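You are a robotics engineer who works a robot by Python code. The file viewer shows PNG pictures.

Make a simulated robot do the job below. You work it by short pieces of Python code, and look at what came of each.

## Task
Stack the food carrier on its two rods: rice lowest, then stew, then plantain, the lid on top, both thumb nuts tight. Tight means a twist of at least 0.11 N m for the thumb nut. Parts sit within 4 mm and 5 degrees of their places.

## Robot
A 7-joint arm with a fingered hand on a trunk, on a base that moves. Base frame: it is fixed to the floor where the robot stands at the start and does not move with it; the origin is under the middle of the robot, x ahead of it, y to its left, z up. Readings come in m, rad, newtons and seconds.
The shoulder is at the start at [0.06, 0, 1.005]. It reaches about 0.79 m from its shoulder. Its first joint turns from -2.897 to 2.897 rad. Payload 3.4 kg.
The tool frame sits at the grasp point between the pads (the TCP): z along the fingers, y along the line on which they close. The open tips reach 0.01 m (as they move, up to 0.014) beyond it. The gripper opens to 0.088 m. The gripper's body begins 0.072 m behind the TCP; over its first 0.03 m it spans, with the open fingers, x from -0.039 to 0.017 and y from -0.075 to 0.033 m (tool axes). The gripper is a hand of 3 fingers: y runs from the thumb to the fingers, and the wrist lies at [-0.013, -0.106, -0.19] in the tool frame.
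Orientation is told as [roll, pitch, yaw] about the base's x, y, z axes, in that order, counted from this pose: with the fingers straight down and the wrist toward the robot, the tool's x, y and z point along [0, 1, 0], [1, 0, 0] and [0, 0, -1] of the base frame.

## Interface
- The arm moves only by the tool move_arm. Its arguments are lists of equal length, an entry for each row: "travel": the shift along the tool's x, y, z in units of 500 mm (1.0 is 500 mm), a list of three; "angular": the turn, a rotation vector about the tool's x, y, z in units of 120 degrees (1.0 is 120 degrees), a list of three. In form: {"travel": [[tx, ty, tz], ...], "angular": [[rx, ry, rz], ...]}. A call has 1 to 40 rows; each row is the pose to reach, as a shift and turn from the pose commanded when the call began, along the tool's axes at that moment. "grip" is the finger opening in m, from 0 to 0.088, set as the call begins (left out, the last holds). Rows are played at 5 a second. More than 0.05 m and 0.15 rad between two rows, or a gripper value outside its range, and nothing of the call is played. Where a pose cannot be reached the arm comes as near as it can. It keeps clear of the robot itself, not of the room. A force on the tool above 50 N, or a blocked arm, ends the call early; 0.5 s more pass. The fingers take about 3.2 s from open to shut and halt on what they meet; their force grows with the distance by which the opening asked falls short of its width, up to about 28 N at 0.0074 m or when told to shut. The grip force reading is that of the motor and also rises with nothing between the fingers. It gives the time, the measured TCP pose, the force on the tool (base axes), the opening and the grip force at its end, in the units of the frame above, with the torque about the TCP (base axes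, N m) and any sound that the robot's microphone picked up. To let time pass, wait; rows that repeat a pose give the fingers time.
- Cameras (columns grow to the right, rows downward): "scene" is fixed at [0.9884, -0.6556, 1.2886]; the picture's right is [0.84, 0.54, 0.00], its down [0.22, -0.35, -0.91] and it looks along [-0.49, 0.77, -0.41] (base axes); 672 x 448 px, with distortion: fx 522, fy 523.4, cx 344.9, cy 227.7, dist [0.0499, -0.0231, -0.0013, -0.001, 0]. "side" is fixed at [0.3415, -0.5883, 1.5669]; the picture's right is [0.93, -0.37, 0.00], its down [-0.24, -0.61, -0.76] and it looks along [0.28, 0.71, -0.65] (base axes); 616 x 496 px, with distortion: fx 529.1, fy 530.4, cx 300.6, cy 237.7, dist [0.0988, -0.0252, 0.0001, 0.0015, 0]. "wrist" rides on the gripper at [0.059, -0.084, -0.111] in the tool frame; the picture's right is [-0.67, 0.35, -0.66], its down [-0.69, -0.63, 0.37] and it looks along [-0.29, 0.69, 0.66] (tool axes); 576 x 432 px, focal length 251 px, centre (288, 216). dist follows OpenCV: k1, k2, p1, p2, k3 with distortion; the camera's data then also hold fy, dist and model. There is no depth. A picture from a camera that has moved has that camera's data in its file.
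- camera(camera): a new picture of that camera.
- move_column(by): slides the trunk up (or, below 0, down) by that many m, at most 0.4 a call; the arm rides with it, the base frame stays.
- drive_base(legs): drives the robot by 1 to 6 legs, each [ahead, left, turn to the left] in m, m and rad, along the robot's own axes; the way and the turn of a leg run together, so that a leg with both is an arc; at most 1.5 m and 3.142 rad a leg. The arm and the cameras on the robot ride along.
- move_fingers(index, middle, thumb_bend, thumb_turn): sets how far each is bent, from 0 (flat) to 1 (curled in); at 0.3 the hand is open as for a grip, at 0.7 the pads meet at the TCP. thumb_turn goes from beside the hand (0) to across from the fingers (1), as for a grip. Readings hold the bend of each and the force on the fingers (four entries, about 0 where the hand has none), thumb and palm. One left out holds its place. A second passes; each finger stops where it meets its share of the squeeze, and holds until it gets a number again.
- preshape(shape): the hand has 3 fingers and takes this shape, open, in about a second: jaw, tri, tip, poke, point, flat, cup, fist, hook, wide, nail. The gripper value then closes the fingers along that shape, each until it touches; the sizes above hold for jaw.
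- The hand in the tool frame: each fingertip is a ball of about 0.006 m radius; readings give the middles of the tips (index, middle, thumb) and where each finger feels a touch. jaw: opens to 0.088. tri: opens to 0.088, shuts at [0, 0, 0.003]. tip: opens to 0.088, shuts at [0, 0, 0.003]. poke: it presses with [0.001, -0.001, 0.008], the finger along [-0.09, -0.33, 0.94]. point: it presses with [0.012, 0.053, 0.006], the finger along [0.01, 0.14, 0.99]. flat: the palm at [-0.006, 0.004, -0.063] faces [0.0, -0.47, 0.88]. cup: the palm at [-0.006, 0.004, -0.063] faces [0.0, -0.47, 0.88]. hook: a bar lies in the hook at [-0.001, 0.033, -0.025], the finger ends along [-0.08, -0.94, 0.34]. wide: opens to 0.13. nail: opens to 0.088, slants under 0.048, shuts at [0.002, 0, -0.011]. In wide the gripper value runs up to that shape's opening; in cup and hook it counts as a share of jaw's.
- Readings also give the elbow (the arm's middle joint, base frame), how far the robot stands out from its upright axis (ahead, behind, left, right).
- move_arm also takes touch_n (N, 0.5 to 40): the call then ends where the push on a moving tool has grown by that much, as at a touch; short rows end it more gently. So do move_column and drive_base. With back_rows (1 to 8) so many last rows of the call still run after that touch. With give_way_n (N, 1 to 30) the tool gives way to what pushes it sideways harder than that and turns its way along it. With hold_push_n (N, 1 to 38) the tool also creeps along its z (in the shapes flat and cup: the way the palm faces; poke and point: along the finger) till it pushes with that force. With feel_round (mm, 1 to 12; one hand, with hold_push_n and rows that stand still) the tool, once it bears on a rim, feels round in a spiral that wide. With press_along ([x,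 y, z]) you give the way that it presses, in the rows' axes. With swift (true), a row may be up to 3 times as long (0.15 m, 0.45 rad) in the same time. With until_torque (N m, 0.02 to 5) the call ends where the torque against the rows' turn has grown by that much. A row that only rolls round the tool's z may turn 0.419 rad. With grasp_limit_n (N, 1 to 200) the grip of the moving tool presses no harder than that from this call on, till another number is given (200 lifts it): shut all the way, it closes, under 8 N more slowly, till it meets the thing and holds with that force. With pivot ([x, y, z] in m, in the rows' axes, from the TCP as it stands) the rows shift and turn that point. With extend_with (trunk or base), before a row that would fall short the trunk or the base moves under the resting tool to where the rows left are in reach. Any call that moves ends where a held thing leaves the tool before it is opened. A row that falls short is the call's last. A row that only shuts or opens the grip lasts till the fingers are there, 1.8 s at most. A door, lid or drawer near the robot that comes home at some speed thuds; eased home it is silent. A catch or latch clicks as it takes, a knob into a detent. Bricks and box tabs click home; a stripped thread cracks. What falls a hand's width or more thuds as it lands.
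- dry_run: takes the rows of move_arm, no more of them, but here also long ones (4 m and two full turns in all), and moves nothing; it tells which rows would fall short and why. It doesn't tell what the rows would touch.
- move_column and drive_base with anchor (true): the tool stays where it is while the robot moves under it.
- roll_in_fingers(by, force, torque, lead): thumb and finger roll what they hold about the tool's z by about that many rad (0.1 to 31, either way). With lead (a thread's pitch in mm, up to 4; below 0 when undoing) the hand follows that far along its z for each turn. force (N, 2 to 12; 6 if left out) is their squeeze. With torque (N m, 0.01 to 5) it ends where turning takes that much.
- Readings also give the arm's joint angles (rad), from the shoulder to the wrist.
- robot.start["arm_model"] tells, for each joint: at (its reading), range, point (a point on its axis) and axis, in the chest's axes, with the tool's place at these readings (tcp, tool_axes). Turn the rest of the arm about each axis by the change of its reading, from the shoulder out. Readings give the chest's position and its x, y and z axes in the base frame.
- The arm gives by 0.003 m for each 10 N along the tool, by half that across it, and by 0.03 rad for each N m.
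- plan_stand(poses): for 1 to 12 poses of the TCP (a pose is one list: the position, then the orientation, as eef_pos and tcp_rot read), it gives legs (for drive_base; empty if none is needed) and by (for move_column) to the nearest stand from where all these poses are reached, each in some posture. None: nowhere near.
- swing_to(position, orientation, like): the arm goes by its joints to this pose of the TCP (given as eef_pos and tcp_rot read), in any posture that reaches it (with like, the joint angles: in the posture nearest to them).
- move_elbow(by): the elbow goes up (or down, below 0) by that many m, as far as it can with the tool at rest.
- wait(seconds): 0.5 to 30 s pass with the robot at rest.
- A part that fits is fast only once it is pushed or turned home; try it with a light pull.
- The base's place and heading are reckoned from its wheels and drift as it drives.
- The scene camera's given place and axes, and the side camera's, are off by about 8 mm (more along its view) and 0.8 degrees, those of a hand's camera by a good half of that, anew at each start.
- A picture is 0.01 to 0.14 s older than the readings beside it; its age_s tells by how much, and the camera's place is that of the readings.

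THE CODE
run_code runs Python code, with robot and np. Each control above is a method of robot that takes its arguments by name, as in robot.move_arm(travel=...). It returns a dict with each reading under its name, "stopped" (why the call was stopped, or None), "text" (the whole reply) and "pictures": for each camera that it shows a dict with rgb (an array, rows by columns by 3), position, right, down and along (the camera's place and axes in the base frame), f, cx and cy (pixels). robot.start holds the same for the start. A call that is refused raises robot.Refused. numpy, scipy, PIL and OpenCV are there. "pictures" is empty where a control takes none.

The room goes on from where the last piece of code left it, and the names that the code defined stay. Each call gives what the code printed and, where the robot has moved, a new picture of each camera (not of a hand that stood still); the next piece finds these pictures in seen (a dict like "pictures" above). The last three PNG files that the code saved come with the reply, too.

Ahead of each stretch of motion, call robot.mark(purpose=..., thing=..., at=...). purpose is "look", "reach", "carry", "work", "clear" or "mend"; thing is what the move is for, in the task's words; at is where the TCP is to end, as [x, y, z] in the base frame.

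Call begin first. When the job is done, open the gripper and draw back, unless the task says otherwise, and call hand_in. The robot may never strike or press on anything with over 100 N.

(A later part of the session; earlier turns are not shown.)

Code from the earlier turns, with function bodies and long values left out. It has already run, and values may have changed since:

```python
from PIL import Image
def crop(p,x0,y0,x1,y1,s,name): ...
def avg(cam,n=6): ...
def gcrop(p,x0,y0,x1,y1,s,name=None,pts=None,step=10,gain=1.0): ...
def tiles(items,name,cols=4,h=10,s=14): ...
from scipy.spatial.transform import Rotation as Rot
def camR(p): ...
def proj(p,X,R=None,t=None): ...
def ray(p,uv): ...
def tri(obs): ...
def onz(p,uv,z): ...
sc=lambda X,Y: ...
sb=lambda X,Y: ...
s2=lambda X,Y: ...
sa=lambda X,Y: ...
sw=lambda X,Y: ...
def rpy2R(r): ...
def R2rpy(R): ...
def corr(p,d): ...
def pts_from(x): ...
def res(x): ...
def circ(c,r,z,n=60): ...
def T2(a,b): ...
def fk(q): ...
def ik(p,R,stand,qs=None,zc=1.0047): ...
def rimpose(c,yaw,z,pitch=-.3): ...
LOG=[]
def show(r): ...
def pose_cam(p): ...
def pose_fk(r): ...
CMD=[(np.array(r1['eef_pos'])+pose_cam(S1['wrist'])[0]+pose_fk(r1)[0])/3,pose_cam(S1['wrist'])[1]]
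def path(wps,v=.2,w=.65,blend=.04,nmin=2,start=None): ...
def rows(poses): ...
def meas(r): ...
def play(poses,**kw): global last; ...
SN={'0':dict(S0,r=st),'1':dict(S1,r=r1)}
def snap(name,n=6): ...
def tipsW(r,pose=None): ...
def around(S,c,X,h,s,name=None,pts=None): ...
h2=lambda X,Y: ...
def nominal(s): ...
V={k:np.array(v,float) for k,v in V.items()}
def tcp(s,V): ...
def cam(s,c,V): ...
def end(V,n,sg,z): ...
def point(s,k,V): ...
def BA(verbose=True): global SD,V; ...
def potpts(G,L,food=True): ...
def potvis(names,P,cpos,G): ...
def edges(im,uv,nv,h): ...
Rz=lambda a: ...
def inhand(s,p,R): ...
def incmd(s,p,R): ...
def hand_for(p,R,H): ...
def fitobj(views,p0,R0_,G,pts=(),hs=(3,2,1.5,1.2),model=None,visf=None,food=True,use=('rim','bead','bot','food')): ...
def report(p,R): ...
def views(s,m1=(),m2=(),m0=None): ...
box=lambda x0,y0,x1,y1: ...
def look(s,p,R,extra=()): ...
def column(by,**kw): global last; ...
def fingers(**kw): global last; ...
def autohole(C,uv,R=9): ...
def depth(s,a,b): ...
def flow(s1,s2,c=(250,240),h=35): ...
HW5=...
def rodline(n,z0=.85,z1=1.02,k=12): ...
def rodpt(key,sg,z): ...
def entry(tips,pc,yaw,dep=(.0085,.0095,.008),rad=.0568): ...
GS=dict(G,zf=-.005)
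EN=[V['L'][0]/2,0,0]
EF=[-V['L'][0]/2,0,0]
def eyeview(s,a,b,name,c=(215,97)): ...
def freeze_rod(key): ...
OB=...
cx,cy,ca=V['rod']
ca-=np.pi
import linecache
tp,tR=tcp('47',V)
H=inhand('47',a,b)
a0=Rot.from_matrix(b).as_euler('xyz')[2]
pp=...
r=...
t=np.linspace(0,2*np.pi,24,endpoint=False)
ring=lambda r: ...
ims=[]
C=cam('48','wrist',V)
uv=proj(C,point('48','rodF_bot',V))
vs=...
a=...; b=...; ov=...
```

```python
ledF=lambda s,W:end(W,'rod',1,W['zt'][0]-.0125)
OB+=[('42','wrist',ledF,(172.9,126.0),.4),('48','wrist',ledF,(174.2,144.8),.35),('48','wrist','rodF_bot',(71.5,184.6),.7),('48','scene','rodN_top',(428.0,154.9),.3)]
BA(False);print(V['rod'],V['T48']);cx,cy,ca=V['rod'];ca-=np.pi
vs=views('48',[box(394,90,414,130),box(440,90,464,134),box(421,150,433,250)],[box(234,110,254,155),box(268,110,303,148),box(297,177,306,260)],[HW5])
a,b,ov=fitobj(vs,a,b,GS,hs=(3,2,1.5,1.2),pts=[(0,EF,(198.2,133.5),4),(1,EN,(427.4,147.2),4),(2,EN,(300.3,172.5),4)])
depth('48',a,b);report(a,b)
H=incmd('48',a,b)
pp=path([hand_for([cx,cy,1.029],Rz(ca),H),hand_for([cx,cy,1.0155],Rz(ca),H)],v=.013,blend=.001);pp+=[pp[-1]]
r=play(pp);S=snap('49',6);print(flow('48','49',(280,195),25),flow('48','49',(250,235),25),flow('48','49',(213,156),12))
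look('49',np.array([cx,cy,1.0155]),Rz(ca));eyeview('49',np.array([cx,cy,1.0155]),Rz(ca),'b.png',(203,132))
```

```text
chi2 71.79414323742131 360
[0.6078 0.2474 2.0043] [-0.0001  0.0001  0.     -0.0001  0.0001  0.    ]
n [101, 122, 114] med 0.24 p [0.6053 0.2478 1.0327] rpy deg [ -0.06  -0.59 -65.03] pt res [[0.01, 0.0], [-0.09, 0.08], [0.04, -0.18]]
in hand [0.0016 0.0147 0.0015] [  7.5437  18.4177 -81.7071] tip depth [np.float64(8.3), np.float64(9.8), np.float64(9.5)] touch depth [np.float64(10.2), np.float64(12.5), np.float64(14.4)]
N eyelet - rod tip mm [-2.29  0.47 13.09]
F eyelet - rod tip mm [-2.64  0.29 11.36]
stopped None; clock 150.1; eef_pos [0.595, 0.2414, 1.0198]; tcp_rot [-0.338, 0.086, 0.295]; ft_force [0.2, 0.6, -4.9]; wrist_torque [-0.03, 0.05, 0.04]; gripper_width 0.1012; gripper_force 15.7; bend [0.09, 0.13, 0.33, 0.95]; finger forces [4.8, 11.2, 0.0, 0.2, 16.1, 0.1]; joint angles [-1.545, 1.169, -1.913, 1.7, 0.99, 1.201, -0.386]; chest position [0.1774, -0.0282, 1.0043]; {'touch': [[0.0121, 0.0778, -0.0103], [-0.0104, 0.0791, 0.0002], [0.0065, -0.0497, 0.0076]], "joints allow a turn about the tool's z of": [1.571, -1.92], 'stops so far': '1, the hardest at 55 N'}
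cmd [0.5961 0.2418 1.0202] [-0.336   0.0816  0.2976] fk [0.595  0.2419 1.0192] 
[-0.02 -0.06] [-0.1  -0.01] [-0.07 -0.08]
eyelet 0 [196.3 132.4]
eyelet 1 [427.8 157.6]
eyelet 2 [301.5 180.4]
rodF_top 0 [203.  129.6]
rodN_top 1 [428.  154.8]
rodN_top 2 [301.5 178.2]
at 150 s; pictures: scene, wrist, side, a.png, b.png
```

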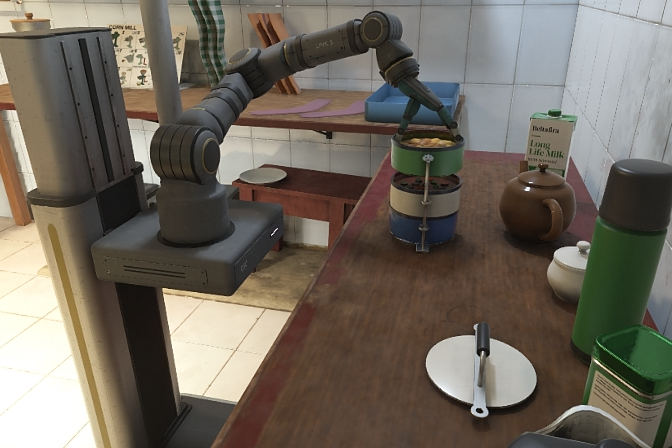

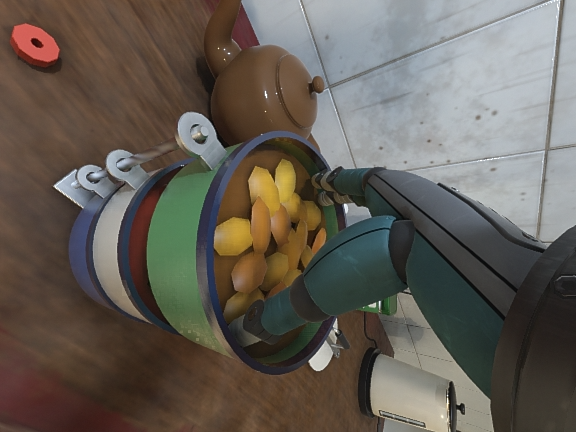

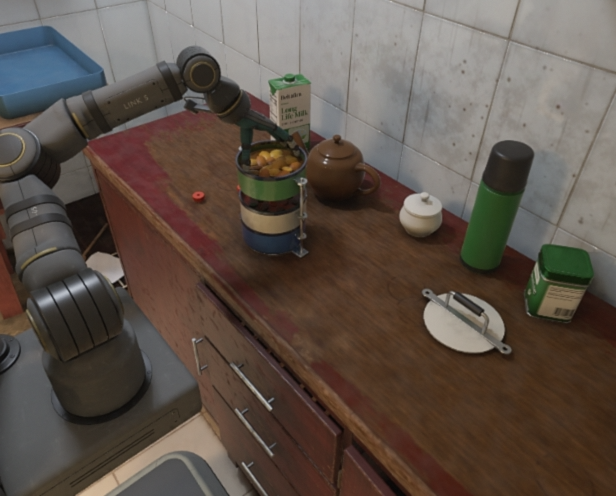

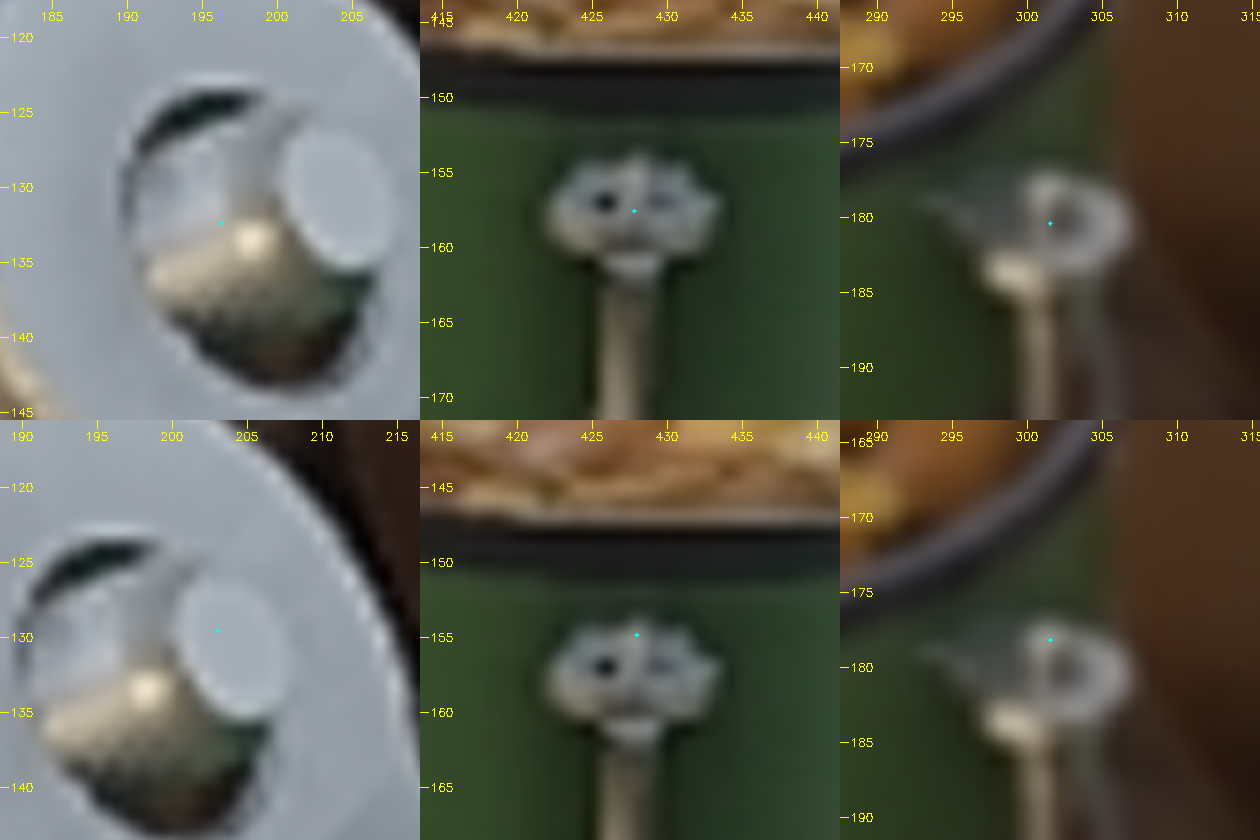

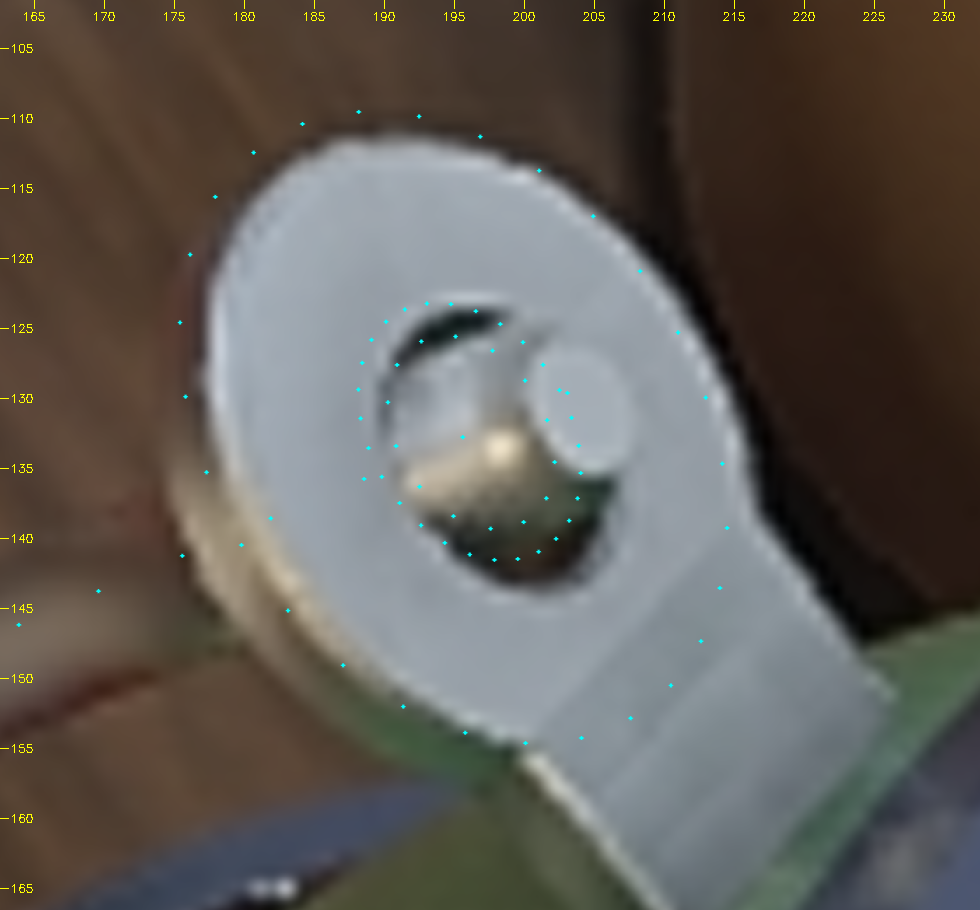

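```python
OB+=[('49','wrist','rodF_top',(204.0,130.7),.3)]
BA(False);print(V['rod'],V['T49']);cx,cy,ca=V['rod'];ca-=np.pi
vs=views('49',[box(394,100,416,141),box(440,100,466,144),box(421,150,434,250)],[box(234,120,256,164),box(268,120,305,156),box(295,176,308,260)],[HW5,[(190,128),(203,123),(209,133),(206,138),(195,141)]])
a,b,ov=fitobj(vs,[cx,cy,1.016],Rz(ca),GS,hs=(3,2,1.5,1.2),pts=[(0,EF,(198.1,133.4),5),(1,EN,(427.75,157.0),5),(2,EN,(301.5,180.2),5)])
depth('49',a,b);report(a,b);eyeview('49',a,b,'b.png',(203,132))
ims=[]
for k in(1,2):
    C=vs[k][0];e=a+b@np.array(EN);uv=proj(C,e);ims.append(gcrop(C,int(uv[0])-12,int(uv[1])-10,int(uv[0])+12,int(uv[1])+12,25,pts=proj(C,np.vstack([e+ring(.0098),e+ring(.0042)[::2],rodline('N',1.0,1.0205,5)])),step=5,gain=1.3))
Image.fromarray(np.hstack(ims)).save('a.png')
```

```text
chi2 72.48301860780846 368
[0.6079 0.2473 2.0042] [-0.0002  0.0004 -0.0001 -0.     -0.      0.    ]
n [110, 111, 106] med 0.25 p [0.6077 0.2472 1.0163] rpy deg [ -0.13   0.05 -65.09] pt res [[0.04, -0.01], [0.03, 0.19], [0.07, -0.08]]
in hand [0.0018 0.015  0.0018] [  7.5367  18.5609 -81.6247] tip depth [np.float64(7.8), np.float64(9.3), np.float64(9.1)] touch depth [np.float64(9.7), np.float64(12.2), np.float64(14.0)]
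N eyelet - rod tip mm [-0.01 -0.08 -4.21]
F eyelet - rod tip mm [-0.21 -0.17 -4.06]
at 150 s; pictures: b.png, a.png
```

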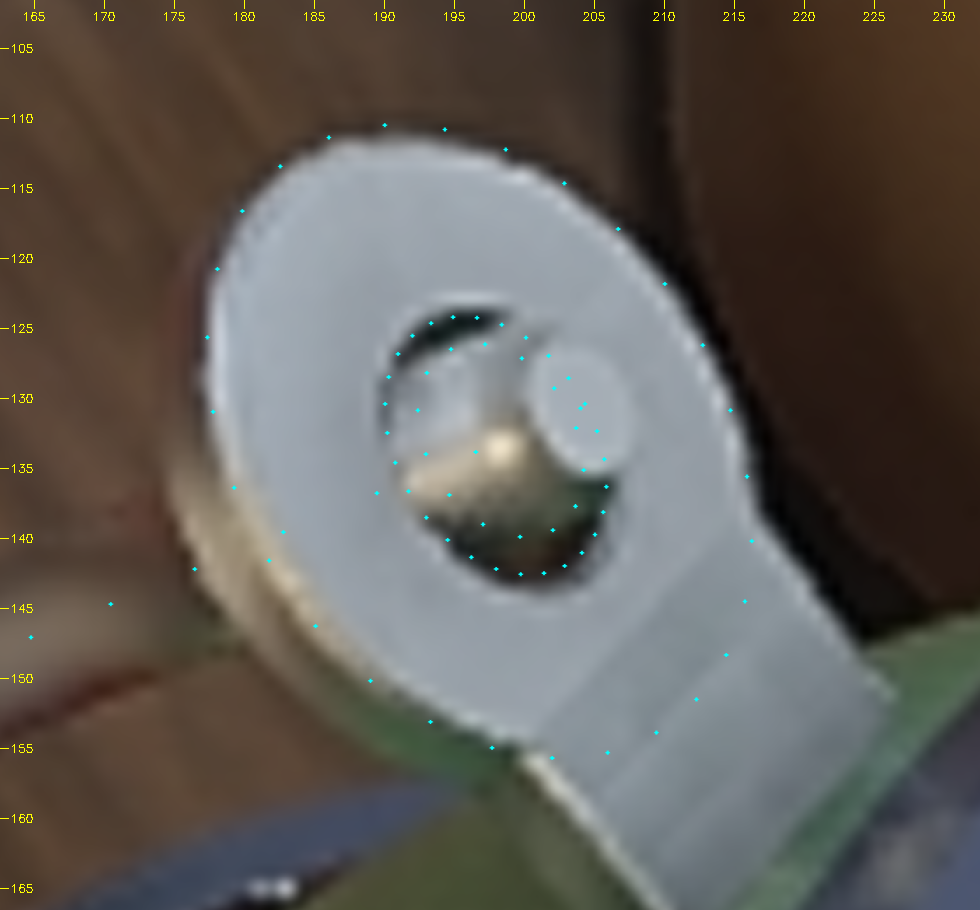

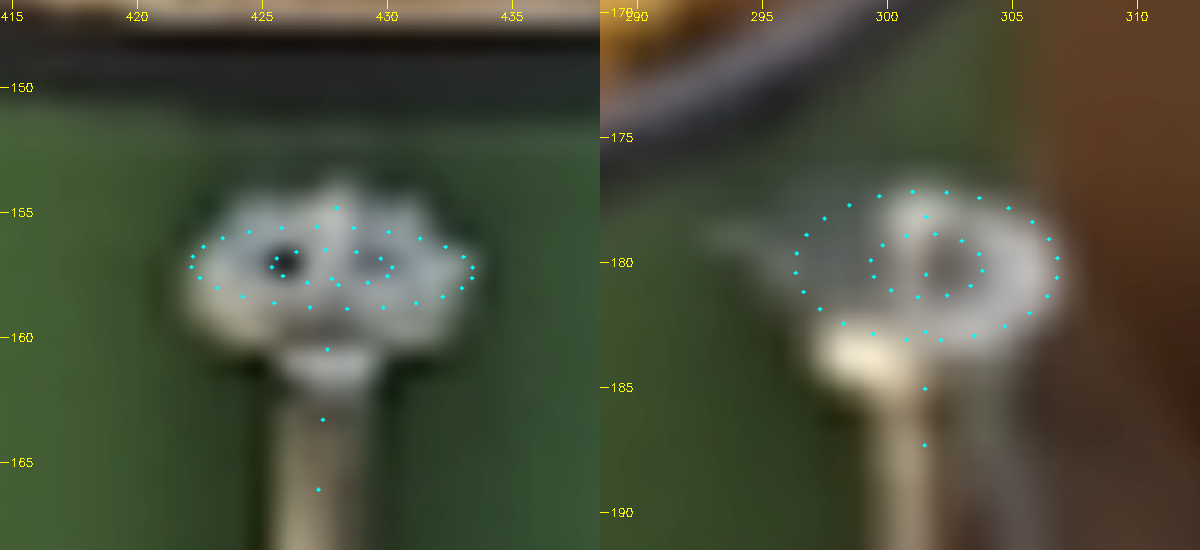

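```python
H=incmd('49',a,b)
r=column(-.008);S=snap('50',4);f=flow('49','50',(213,156),12);print(flow('49','50',(280,195),25),flow('49','50',(250,235),25),f)
look('50',np.array([cx,cy,1.0083]),Rz(ca));eyeview('50',np.array([cx,cy,1.0083]),Rz(ca),'b.png',(208,132))
```

```text
stopped None; clock 150.9; eef_pos [0.5946, 0.2424, 1.0107]; tcp_rot [-0.338, 0.086, 0.295]; ft_force [0.3, -0.4, -4.6]; wrist_torque [-0.05, 0.1, 0.03]; gripper_width 0.1012; gripper_force 16.4; bend [0.09, 0.13, 0.33, 0.95]; finger forces [5.0, 11.2, 0.0, 0.0, 16.0, 0.1]; joint angles [-1.541, 1.173, -1.918, 1.696, 0.995, 1.208, -0.387]; chest position [0.1777, -0.0288, 0.9953]; {'touch': [[0.0118, 0.078, -0.0101], [-0.0101, 0.0785, -0.0002], [0.0055, -0.0495, 0.0084]], 'stops so far': '1, the hardest at 55 N'}
[-0.04  0.07] [-0.06  0.06] [0.17 0.37]
eyelet 0 [197.7 132.2]
eyelet 1 [427.5 161.6]
eyelet 2 [301.5 183.6]
rodF_top 0 [215.2 124.8]
rodN_top 1 [428.  154.8]
rodN_top 2 [301.6 178.2]
at 151 s; pictures: scene, wrist, side, a.png, b.png
```

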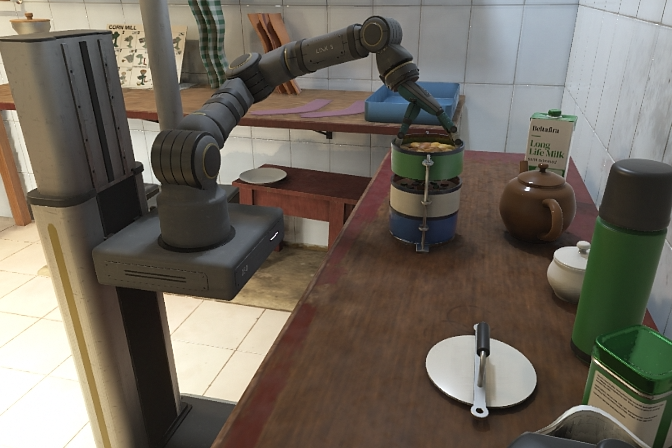

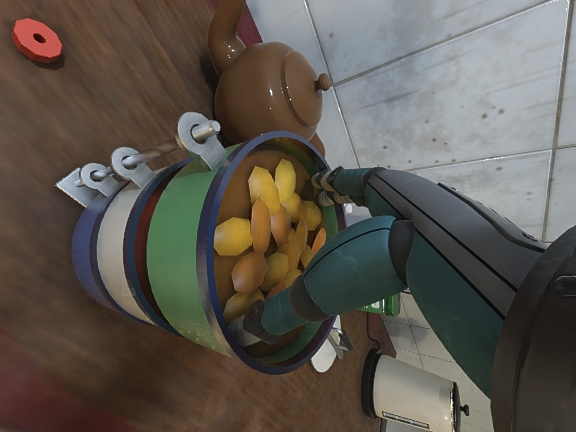

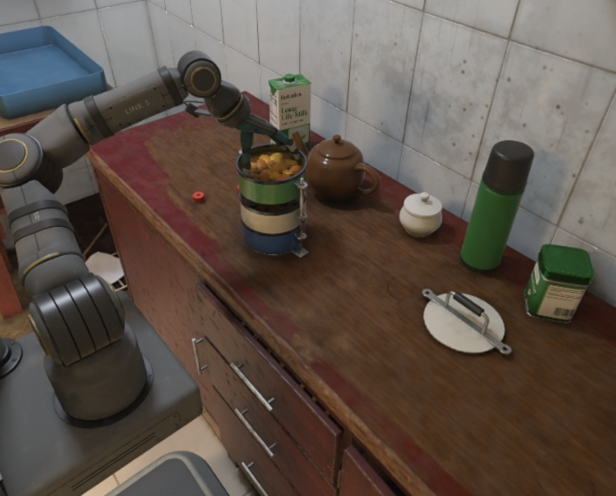

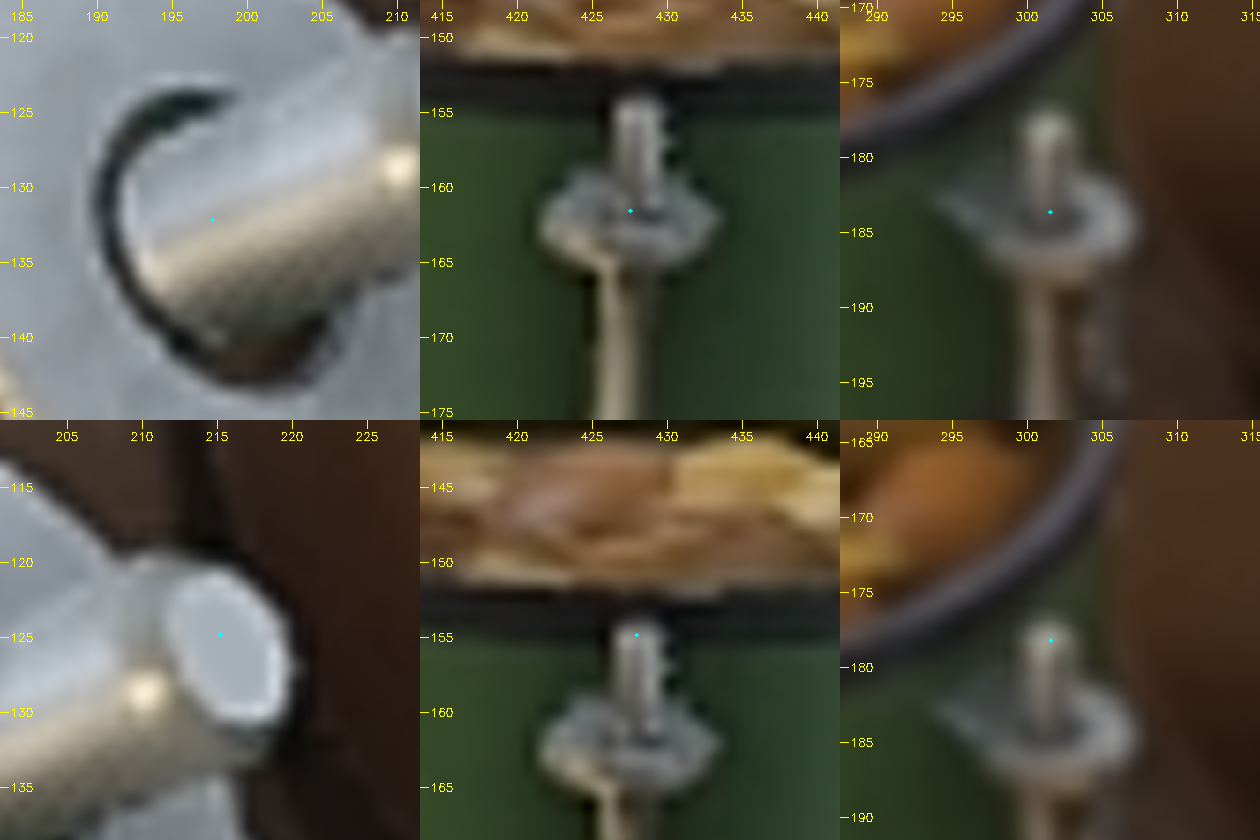

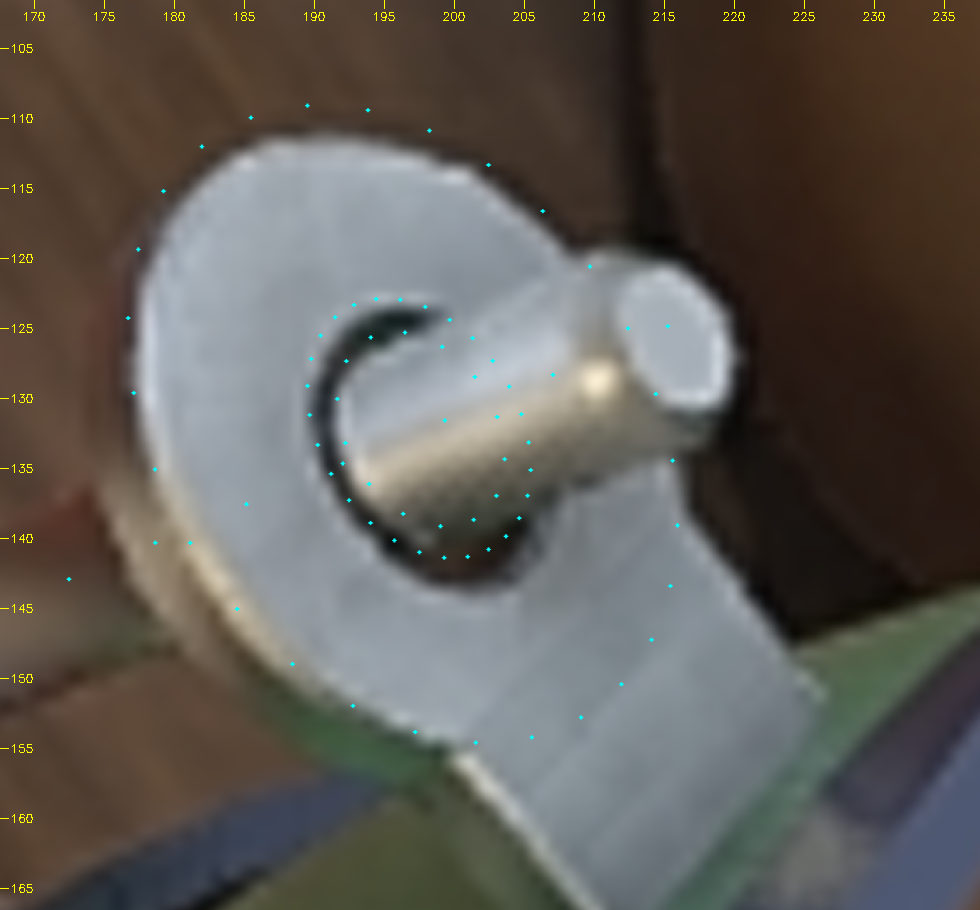

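```python
r=column(-.015);S=snap('51',2);f=flow('49','51',(213,156),12);print(f)
if r['stopped'] is None and abs(f).max()<2.5 and r['ft_force'][2]<-2.5:
    r=column(-.0055);S=snap('52',4);print(flow('49','52',(213,156),12),flow('49','52',(250,235),25))
gcrop(S['wrist'],50,60,400,390,3,'a.png',gain=1.2,step=20);gcrop(S['scene'],365,120,485,260,7,'b.png',gain=1.3);gcrop(S['side'],210,130,330,270,7,'c.png',gain=1.3)
```

```text
stopped None; clock 151.7; eef_pos [0.5947, 0.2424, 0.9987]; tcp_rot [-0.338, 0.086, 0.295]; ft_force [0.1, 0.7, -5.6]; wrist_torque [-0.02, 0.07, 0.04]; gripper_width 0.1012; gripper_force 16.4; bend [0.09, 0.13, 0.33, 0.95]; finger forces [4.8, 11.3, 0.0, 0.0, 16.1, 0.0]; joint angles [-1.541, 1.176, -1.918, 1.7, 0.998, 1.206, -0.389]; chest position [0.1782, -0.0274, 0.9815]; {'touch': [[0.0124, 0.0783, -0.0091], [-0.01, 0.0787, 0.0005], [0.0059, -0.05, 0.0081]], 'stops so far': '1, the hardest at 55 N'}
[0.03 0.33]
stopped None; clock 152.4; eef_pos [0.5951, 0.2412, 0.9904]; tcp_rot [-0.338, 0.086, 0.295]; ft_force [-0.3, 0.1, -4.9]; wrist_torque [-0.03, 0.05, 0.01]; gripper_width 0.1012; gripper_force 15.9; bend [0.09, 0.13, 0.33, 0.95]; finger forces [4.7, 11.4, 0.0, 0.0, 16.0, 0.1]; joint angles [-1.539, 1.176, -1.92, 1.698, 1.0, 1.21, -0.391]; chest position [0.1782, -0.0273, 0.9752]; {'touch': [[0.0126, 0.0784, -0.0108], [-0.0099, 0.0793, 0.0008], [0.0061, -0.0503, 0.0081]], 'stops so far': '1, the hardest at 55 N'}
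[0.08 0.52] [-0.31  0.09]
at 152 s; pictures: scene, wrist, side, a.png, b.png, c.png
```

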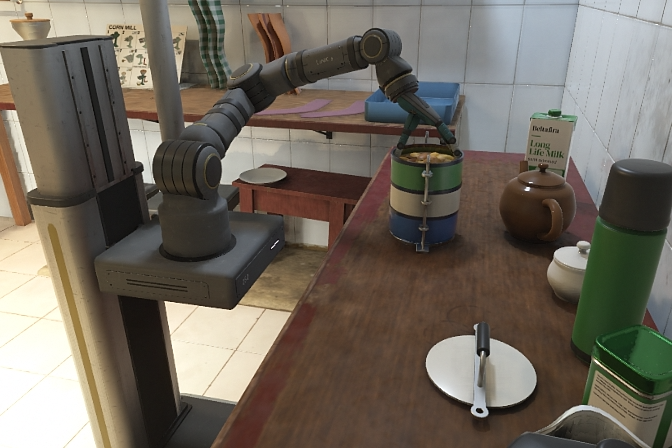

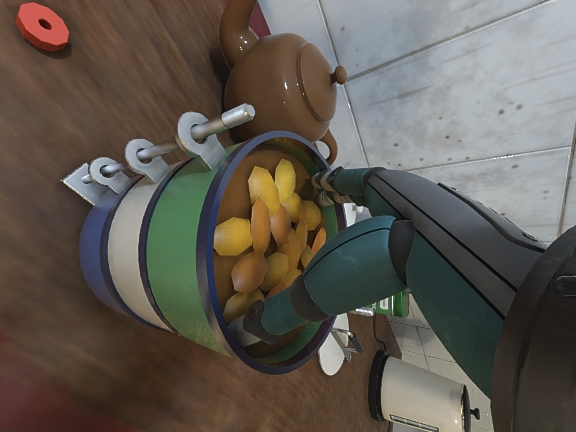

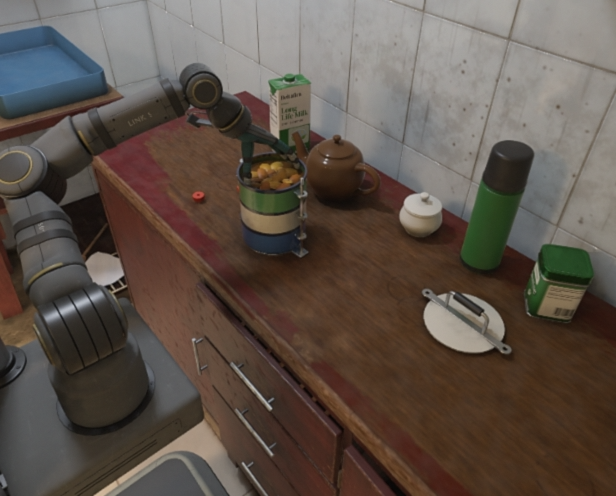

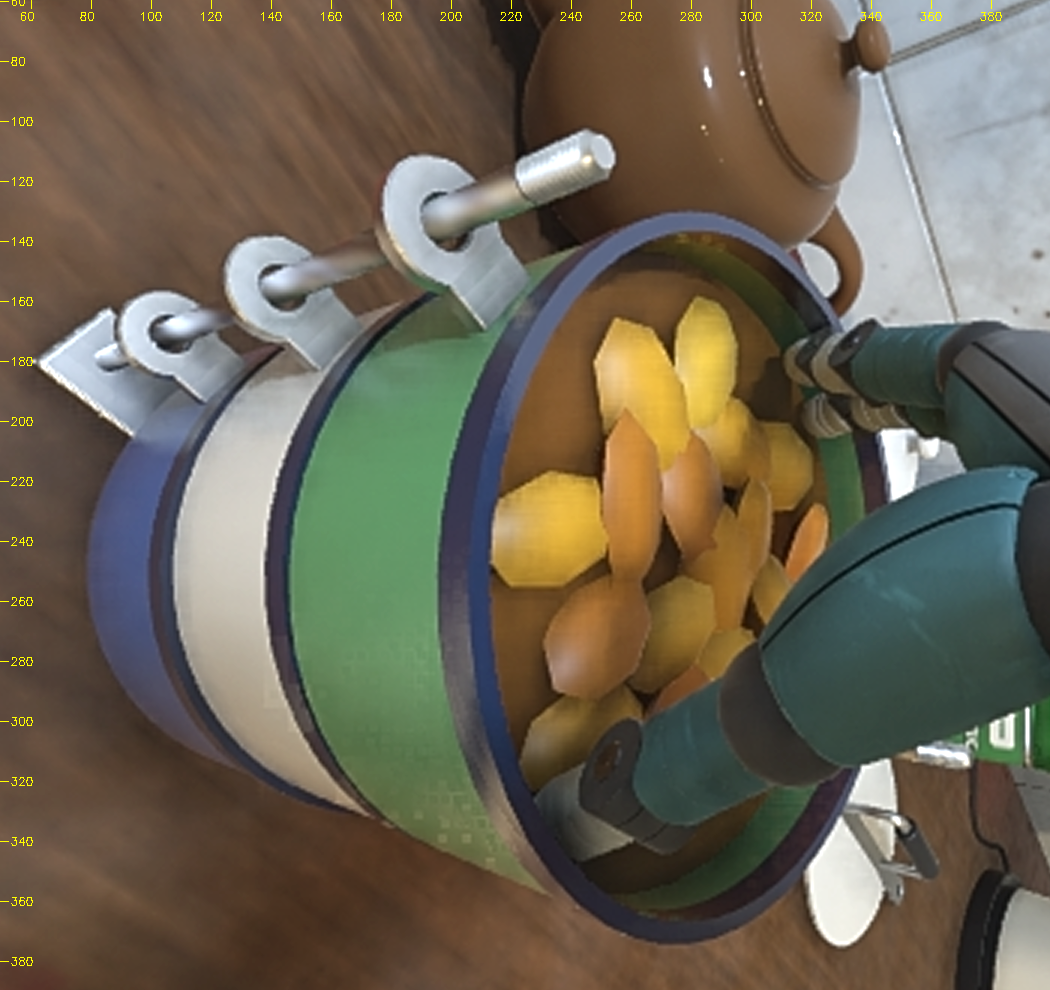

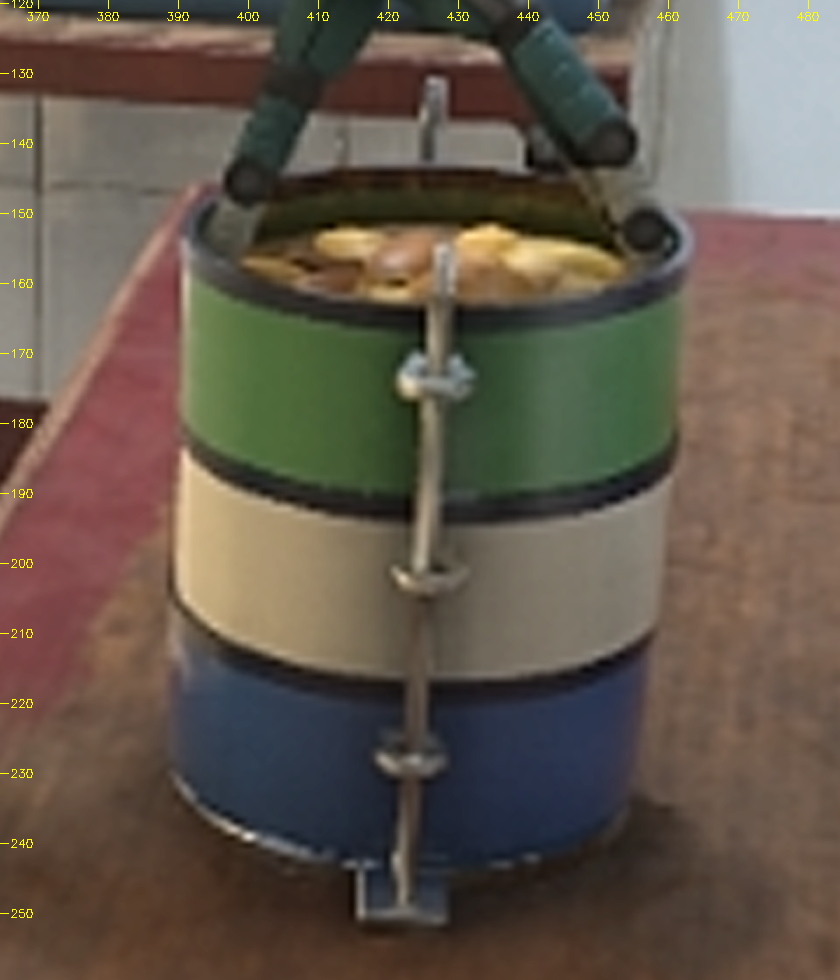

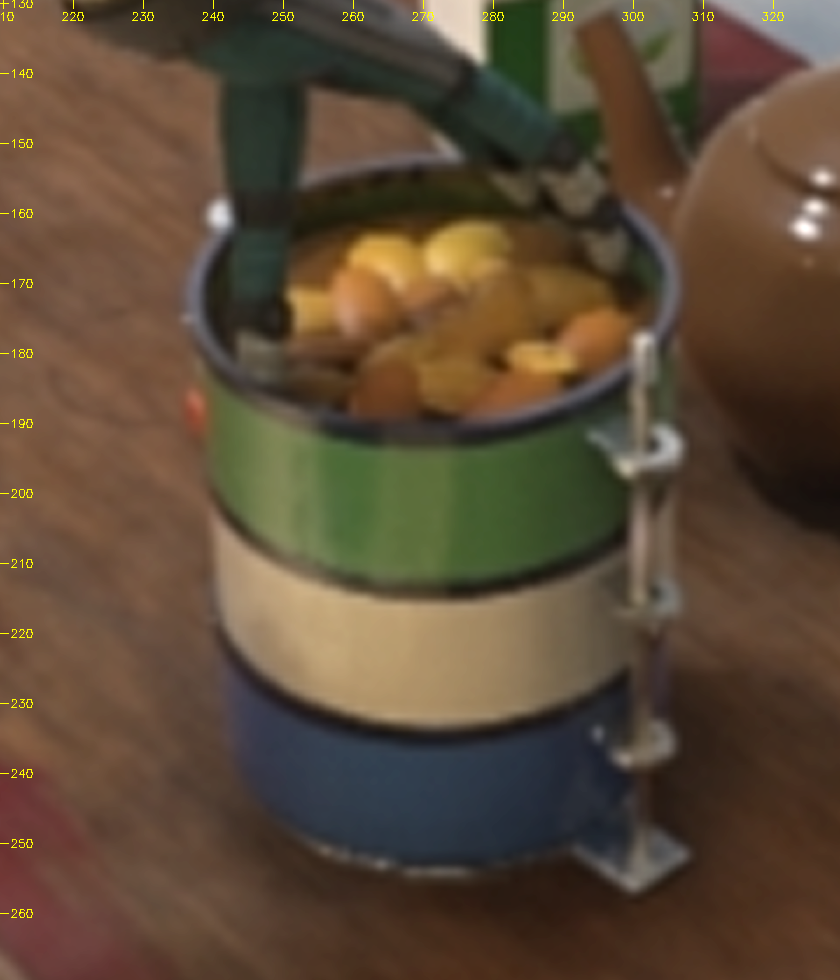

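```python
p_=CMD[0].copy()
r=play([(p_+[0,0,z],CMD[1]) for z in(-.0007,-.0014,-.002,-.002,-.002,-.002)])
if r['mean force'][2]>-1.5:
    robot.mark(purpose='clear',thing='plantain pot',at=(CMD[0]+[0,0,.07]).tolist())
    r=fingers(index=0.075,middle=0.10,thumb_bend=0.3,thumb_turn=1.0)
    r=fingers(index=0.135,middle=0.175,thumb_bend=0.59,thumb_turn=1.0)
S=snap('53',4);print(flow('49','53',(213,156),12),flow('49','53',(250,235),25))
gcrop(S['wrist'],50,60,400,390,3,'a.png',gain=1.2,step=20);gcrop(S['scene'],365,120,485,260,7,'b.png',gain=1.3)
```

```text
stopped None; clock 153.7; eef_pos [0.5941, 0.2432, 0.9899]; tcp_rot [-0.336, 0.088, 0.295]; ft_force [1.9, 1.6, 0.1]; wrist_torque [-0.08, 0.3, -0.05]; gripper_width 0.1012; gripper_force 17.4; bend [0.09, 0.13, 0.33, 0.96]; finger forces [5.6, 10.7, 0.0, 0.1, 18.2, 0.0]; joint angles [-1.543, 1.176, -1.918, 1.702, 1.0, 1.208, -0.389]; chest position [0.1781, -0.0274, 0.9754]; {'mean force': [1.45, 1.21, 0.81], 'touch': [[0.0119, 0.0779, -0.0097], [-0.0105, 0.0792, 0.0003], [0.0049, -0.0501, 0.0081]], "joints allow a turn about the tool's z of": [1.571, -1.92], 'stops so far': '1, the hardest at 55 N'}
cmd [0.5961 0.2418 0.9897] [-0.336   0.0816  0.2976] fk [0.5952 0.2427 0.99  ] 
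stopped None; clock 154.7; eef_pos [0.5935, 0.2429, 0.9886]; tcp_rot [-0.337, 0.08, 0.292]; ft_force [-1.4, 1.8, -3.7]; wrist_torque [0.06, -0.04, -0.07]; gripper_width 0.1032; gripper_force 9.7; bend [0.09, 0.13, 0.33, 1.0]; finger forces [2.6, 6.7, 0.1, 0.0, 9.4, 0.0]; joint angles [-1.548, 1.182, -1.92, 1.712, 1.004, 1.201, -0.387]; chest position [0.178, -0.0272, 0.9753]; {'mean force': [-0.06, 1.57, -1.06], 'touch': [[0.0125, 0.0791, -0.01], [-0.0094, 0.0797, -0.0059], [-0.0097, -0.0502, -0.0002]], 'stops so far': '1, the hardest at 55 N'}
[[0.0086, 0.0736, -0.0122], [-0.0059, 0.0741, -0.0061], [-0.0099, -0.0443, 0.0002]]
stopped None; clock 155.7; eef_pos [0.5938, 0.2406, 0.9904]; tcp_rot [-0.339, 0.074, 0.297]; ft_force [-0.1, 0.1, 2.2]; wrist_torque [0.02, -0.17, 0.01]; gripper_width 0.0917; gripper_force 0.6; bend [0.16, 0.19, 0.33, 1.0]; finger forces [0.0, 2.5, 0.1, 0.0, 0.0, 0.0]; joint angles [-1.552, 1.182, -1.92, 1.716, 1.005, 1.194, -0.391]; chest position [0.1777, -0.0276, 0.9754]; {'mean force': [-0.28, 0.64, -0.17], 'touch': [None, [-0.0075, 0.0704, 0.004], None], 'stops so far': '1, the hardest at 55 N'}
[[0.0074, 0.0664, -0.0069], [-0.0119, 0.0666, 0.0003], [-0.0022, -0.0399, 0.0024]]
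[0.57 0.25] [0.94 0.41]
at 156 s; pictures: scene, wrist, side, a.png, b.png
```

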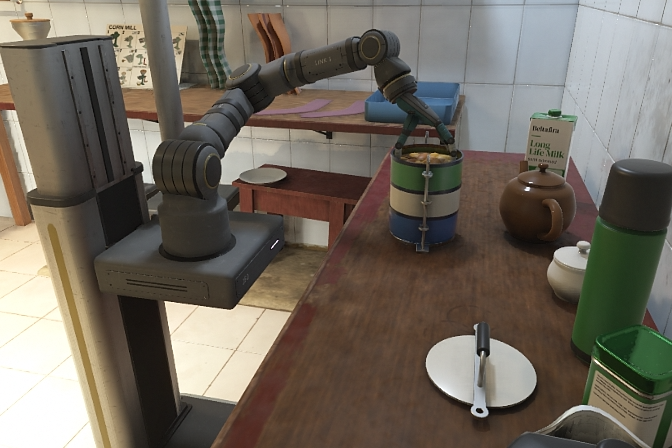

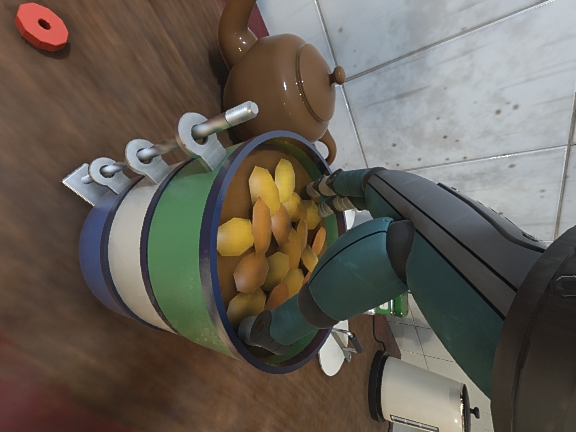

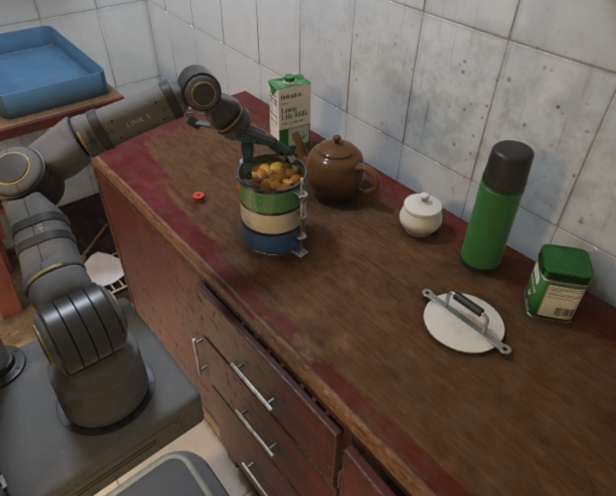

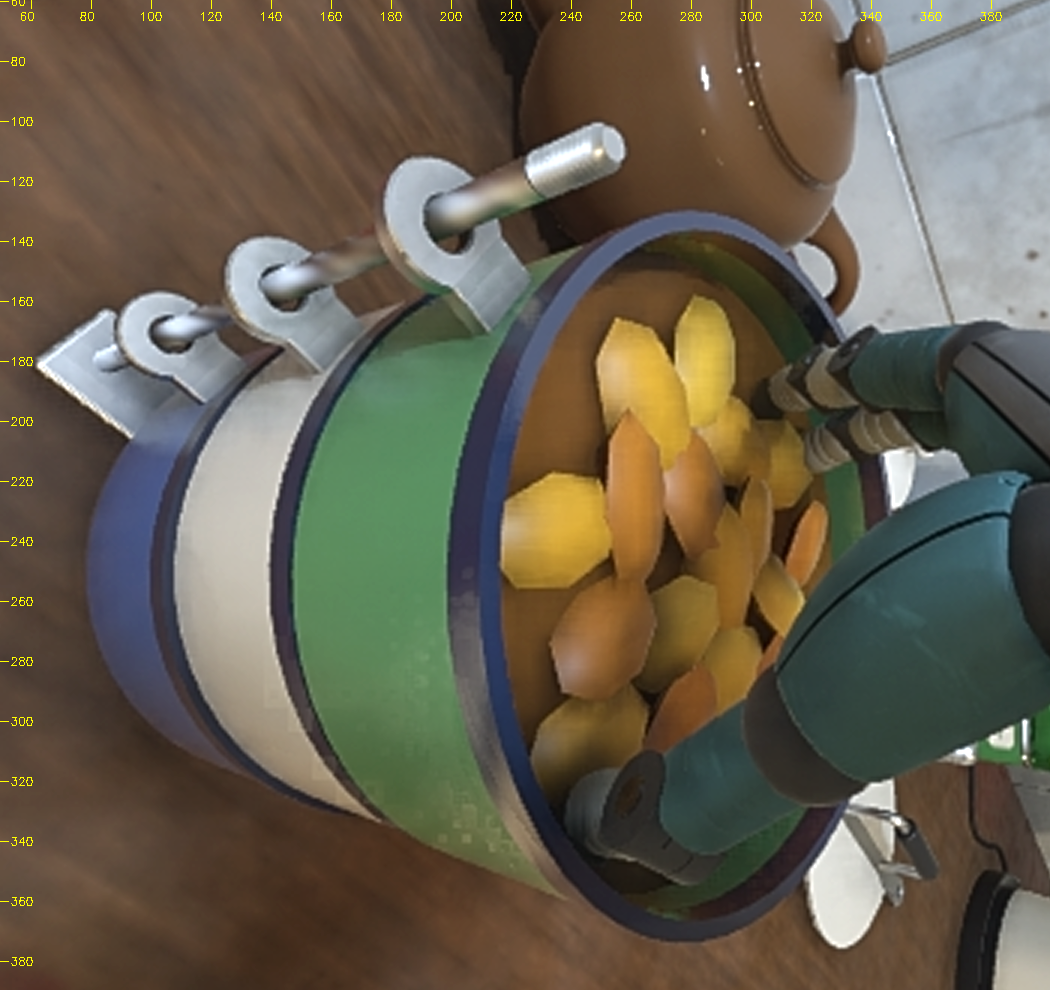

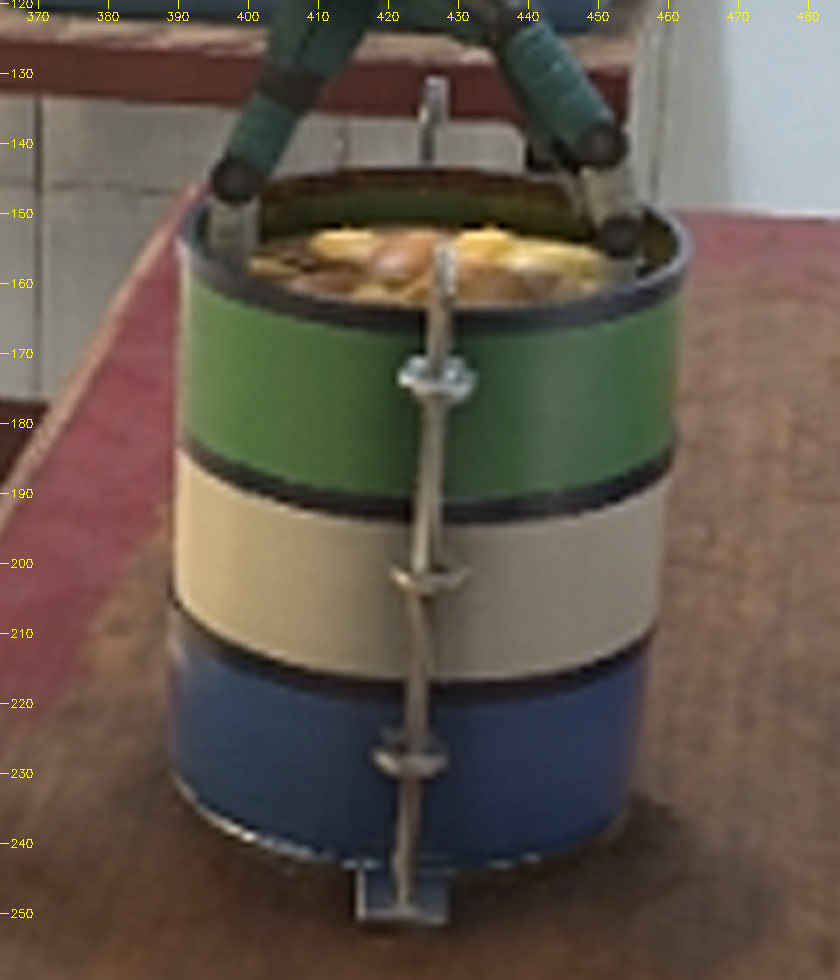

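```python
robot.mark(purpose='clear',thing='plantain pot',at=(CMD[0]+[0,0,.06]).tolist())
r=column(.06);S=snap('54',5);print(r['fingertips'])
print([(l['clock'],l.get('shape')) for l in LOG if l.get('shape')!='fingers'][-8:])
gcrop(S['scene'],410,305,555,430,7,'a.png');gcrop(S['side'],410,275,525,365,9,'b.png')
Image.fromarray(np.hstack([SN[s]['wrist']['rgb'] for s in('29','32')])).save('c.png')
print([o for o in OB if isinstance(o[2],str) and o[2].startswith('li')])
```

```text
stopped None; clock 157.0; eef_pos [0.5931, 0.2419, 1.0476]; tcp_rot [-0.336, 0.08, 0.295]; ft_force [-0.1, 0.1, 0.3]; wrist_torque [0.0, 0.01, 0.03]; gripper_width 0.0921; gripper_force 0.0; bend [0.16, 0.19, 0.33, 1.0]; finger forces [0.0, 0.1, 0.1, 0.1, 0.0, 0.0]; joint angles [-1.55, 1.18, -1.915, 1.714, 1.002, 1.194, -0.391]; chest position [0.1773, -0.0282, 1.0353]; {'stops so far': '1, the hardest at 55 N'}
[[0.0074, 0.0664, -0.0069], [-0.0113, 0.0649, 0.001], [0.0002, -0.0396, 0.0021]]
[(45.5, 'wide'), (47.4, 'wide'), (49.2, 'wide'), (50.6, 'wide'), (61.0, 'wide'), (65.8, 'wide'), (70.3, 'wide'), (73.7, 'wide')]
[('0', 'scene', 'li1', (479.3, 410.0), 0.25), ('0', 'side', 'li1', (504.8, 348.3), 0.25), ('0', 'wrist', 'li1', (261.0, 128.1), 0.25), ('0', 'side', 'li2', (426.8, 292.0), 0.25), ('0', 'wrist', 'li2', (197.7, 78.0), 0.25), ('1', 'wrist', 'li2', (201.0, 192.3), 0.3), ('1', 'wrist', 'li1', (268.1, 254.5), 0.3), ('2', 'wrist', 'li2', (287.7, 384.9), 0.4), ('3', 'wrist', 'li2', (330.2, 374.9), 0.5), ('4', 'wrist', 'li2', (299.5, 384.2), 0.5), ('29', 'wrist', 'li1', (326.6, 154.6), 0.4), ('29', 'wrist', 'li2', (267.9, 2.6), 0.5)]
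at 157 s; pictures: scene, wrist, side, a.png, b.png, c.png
```

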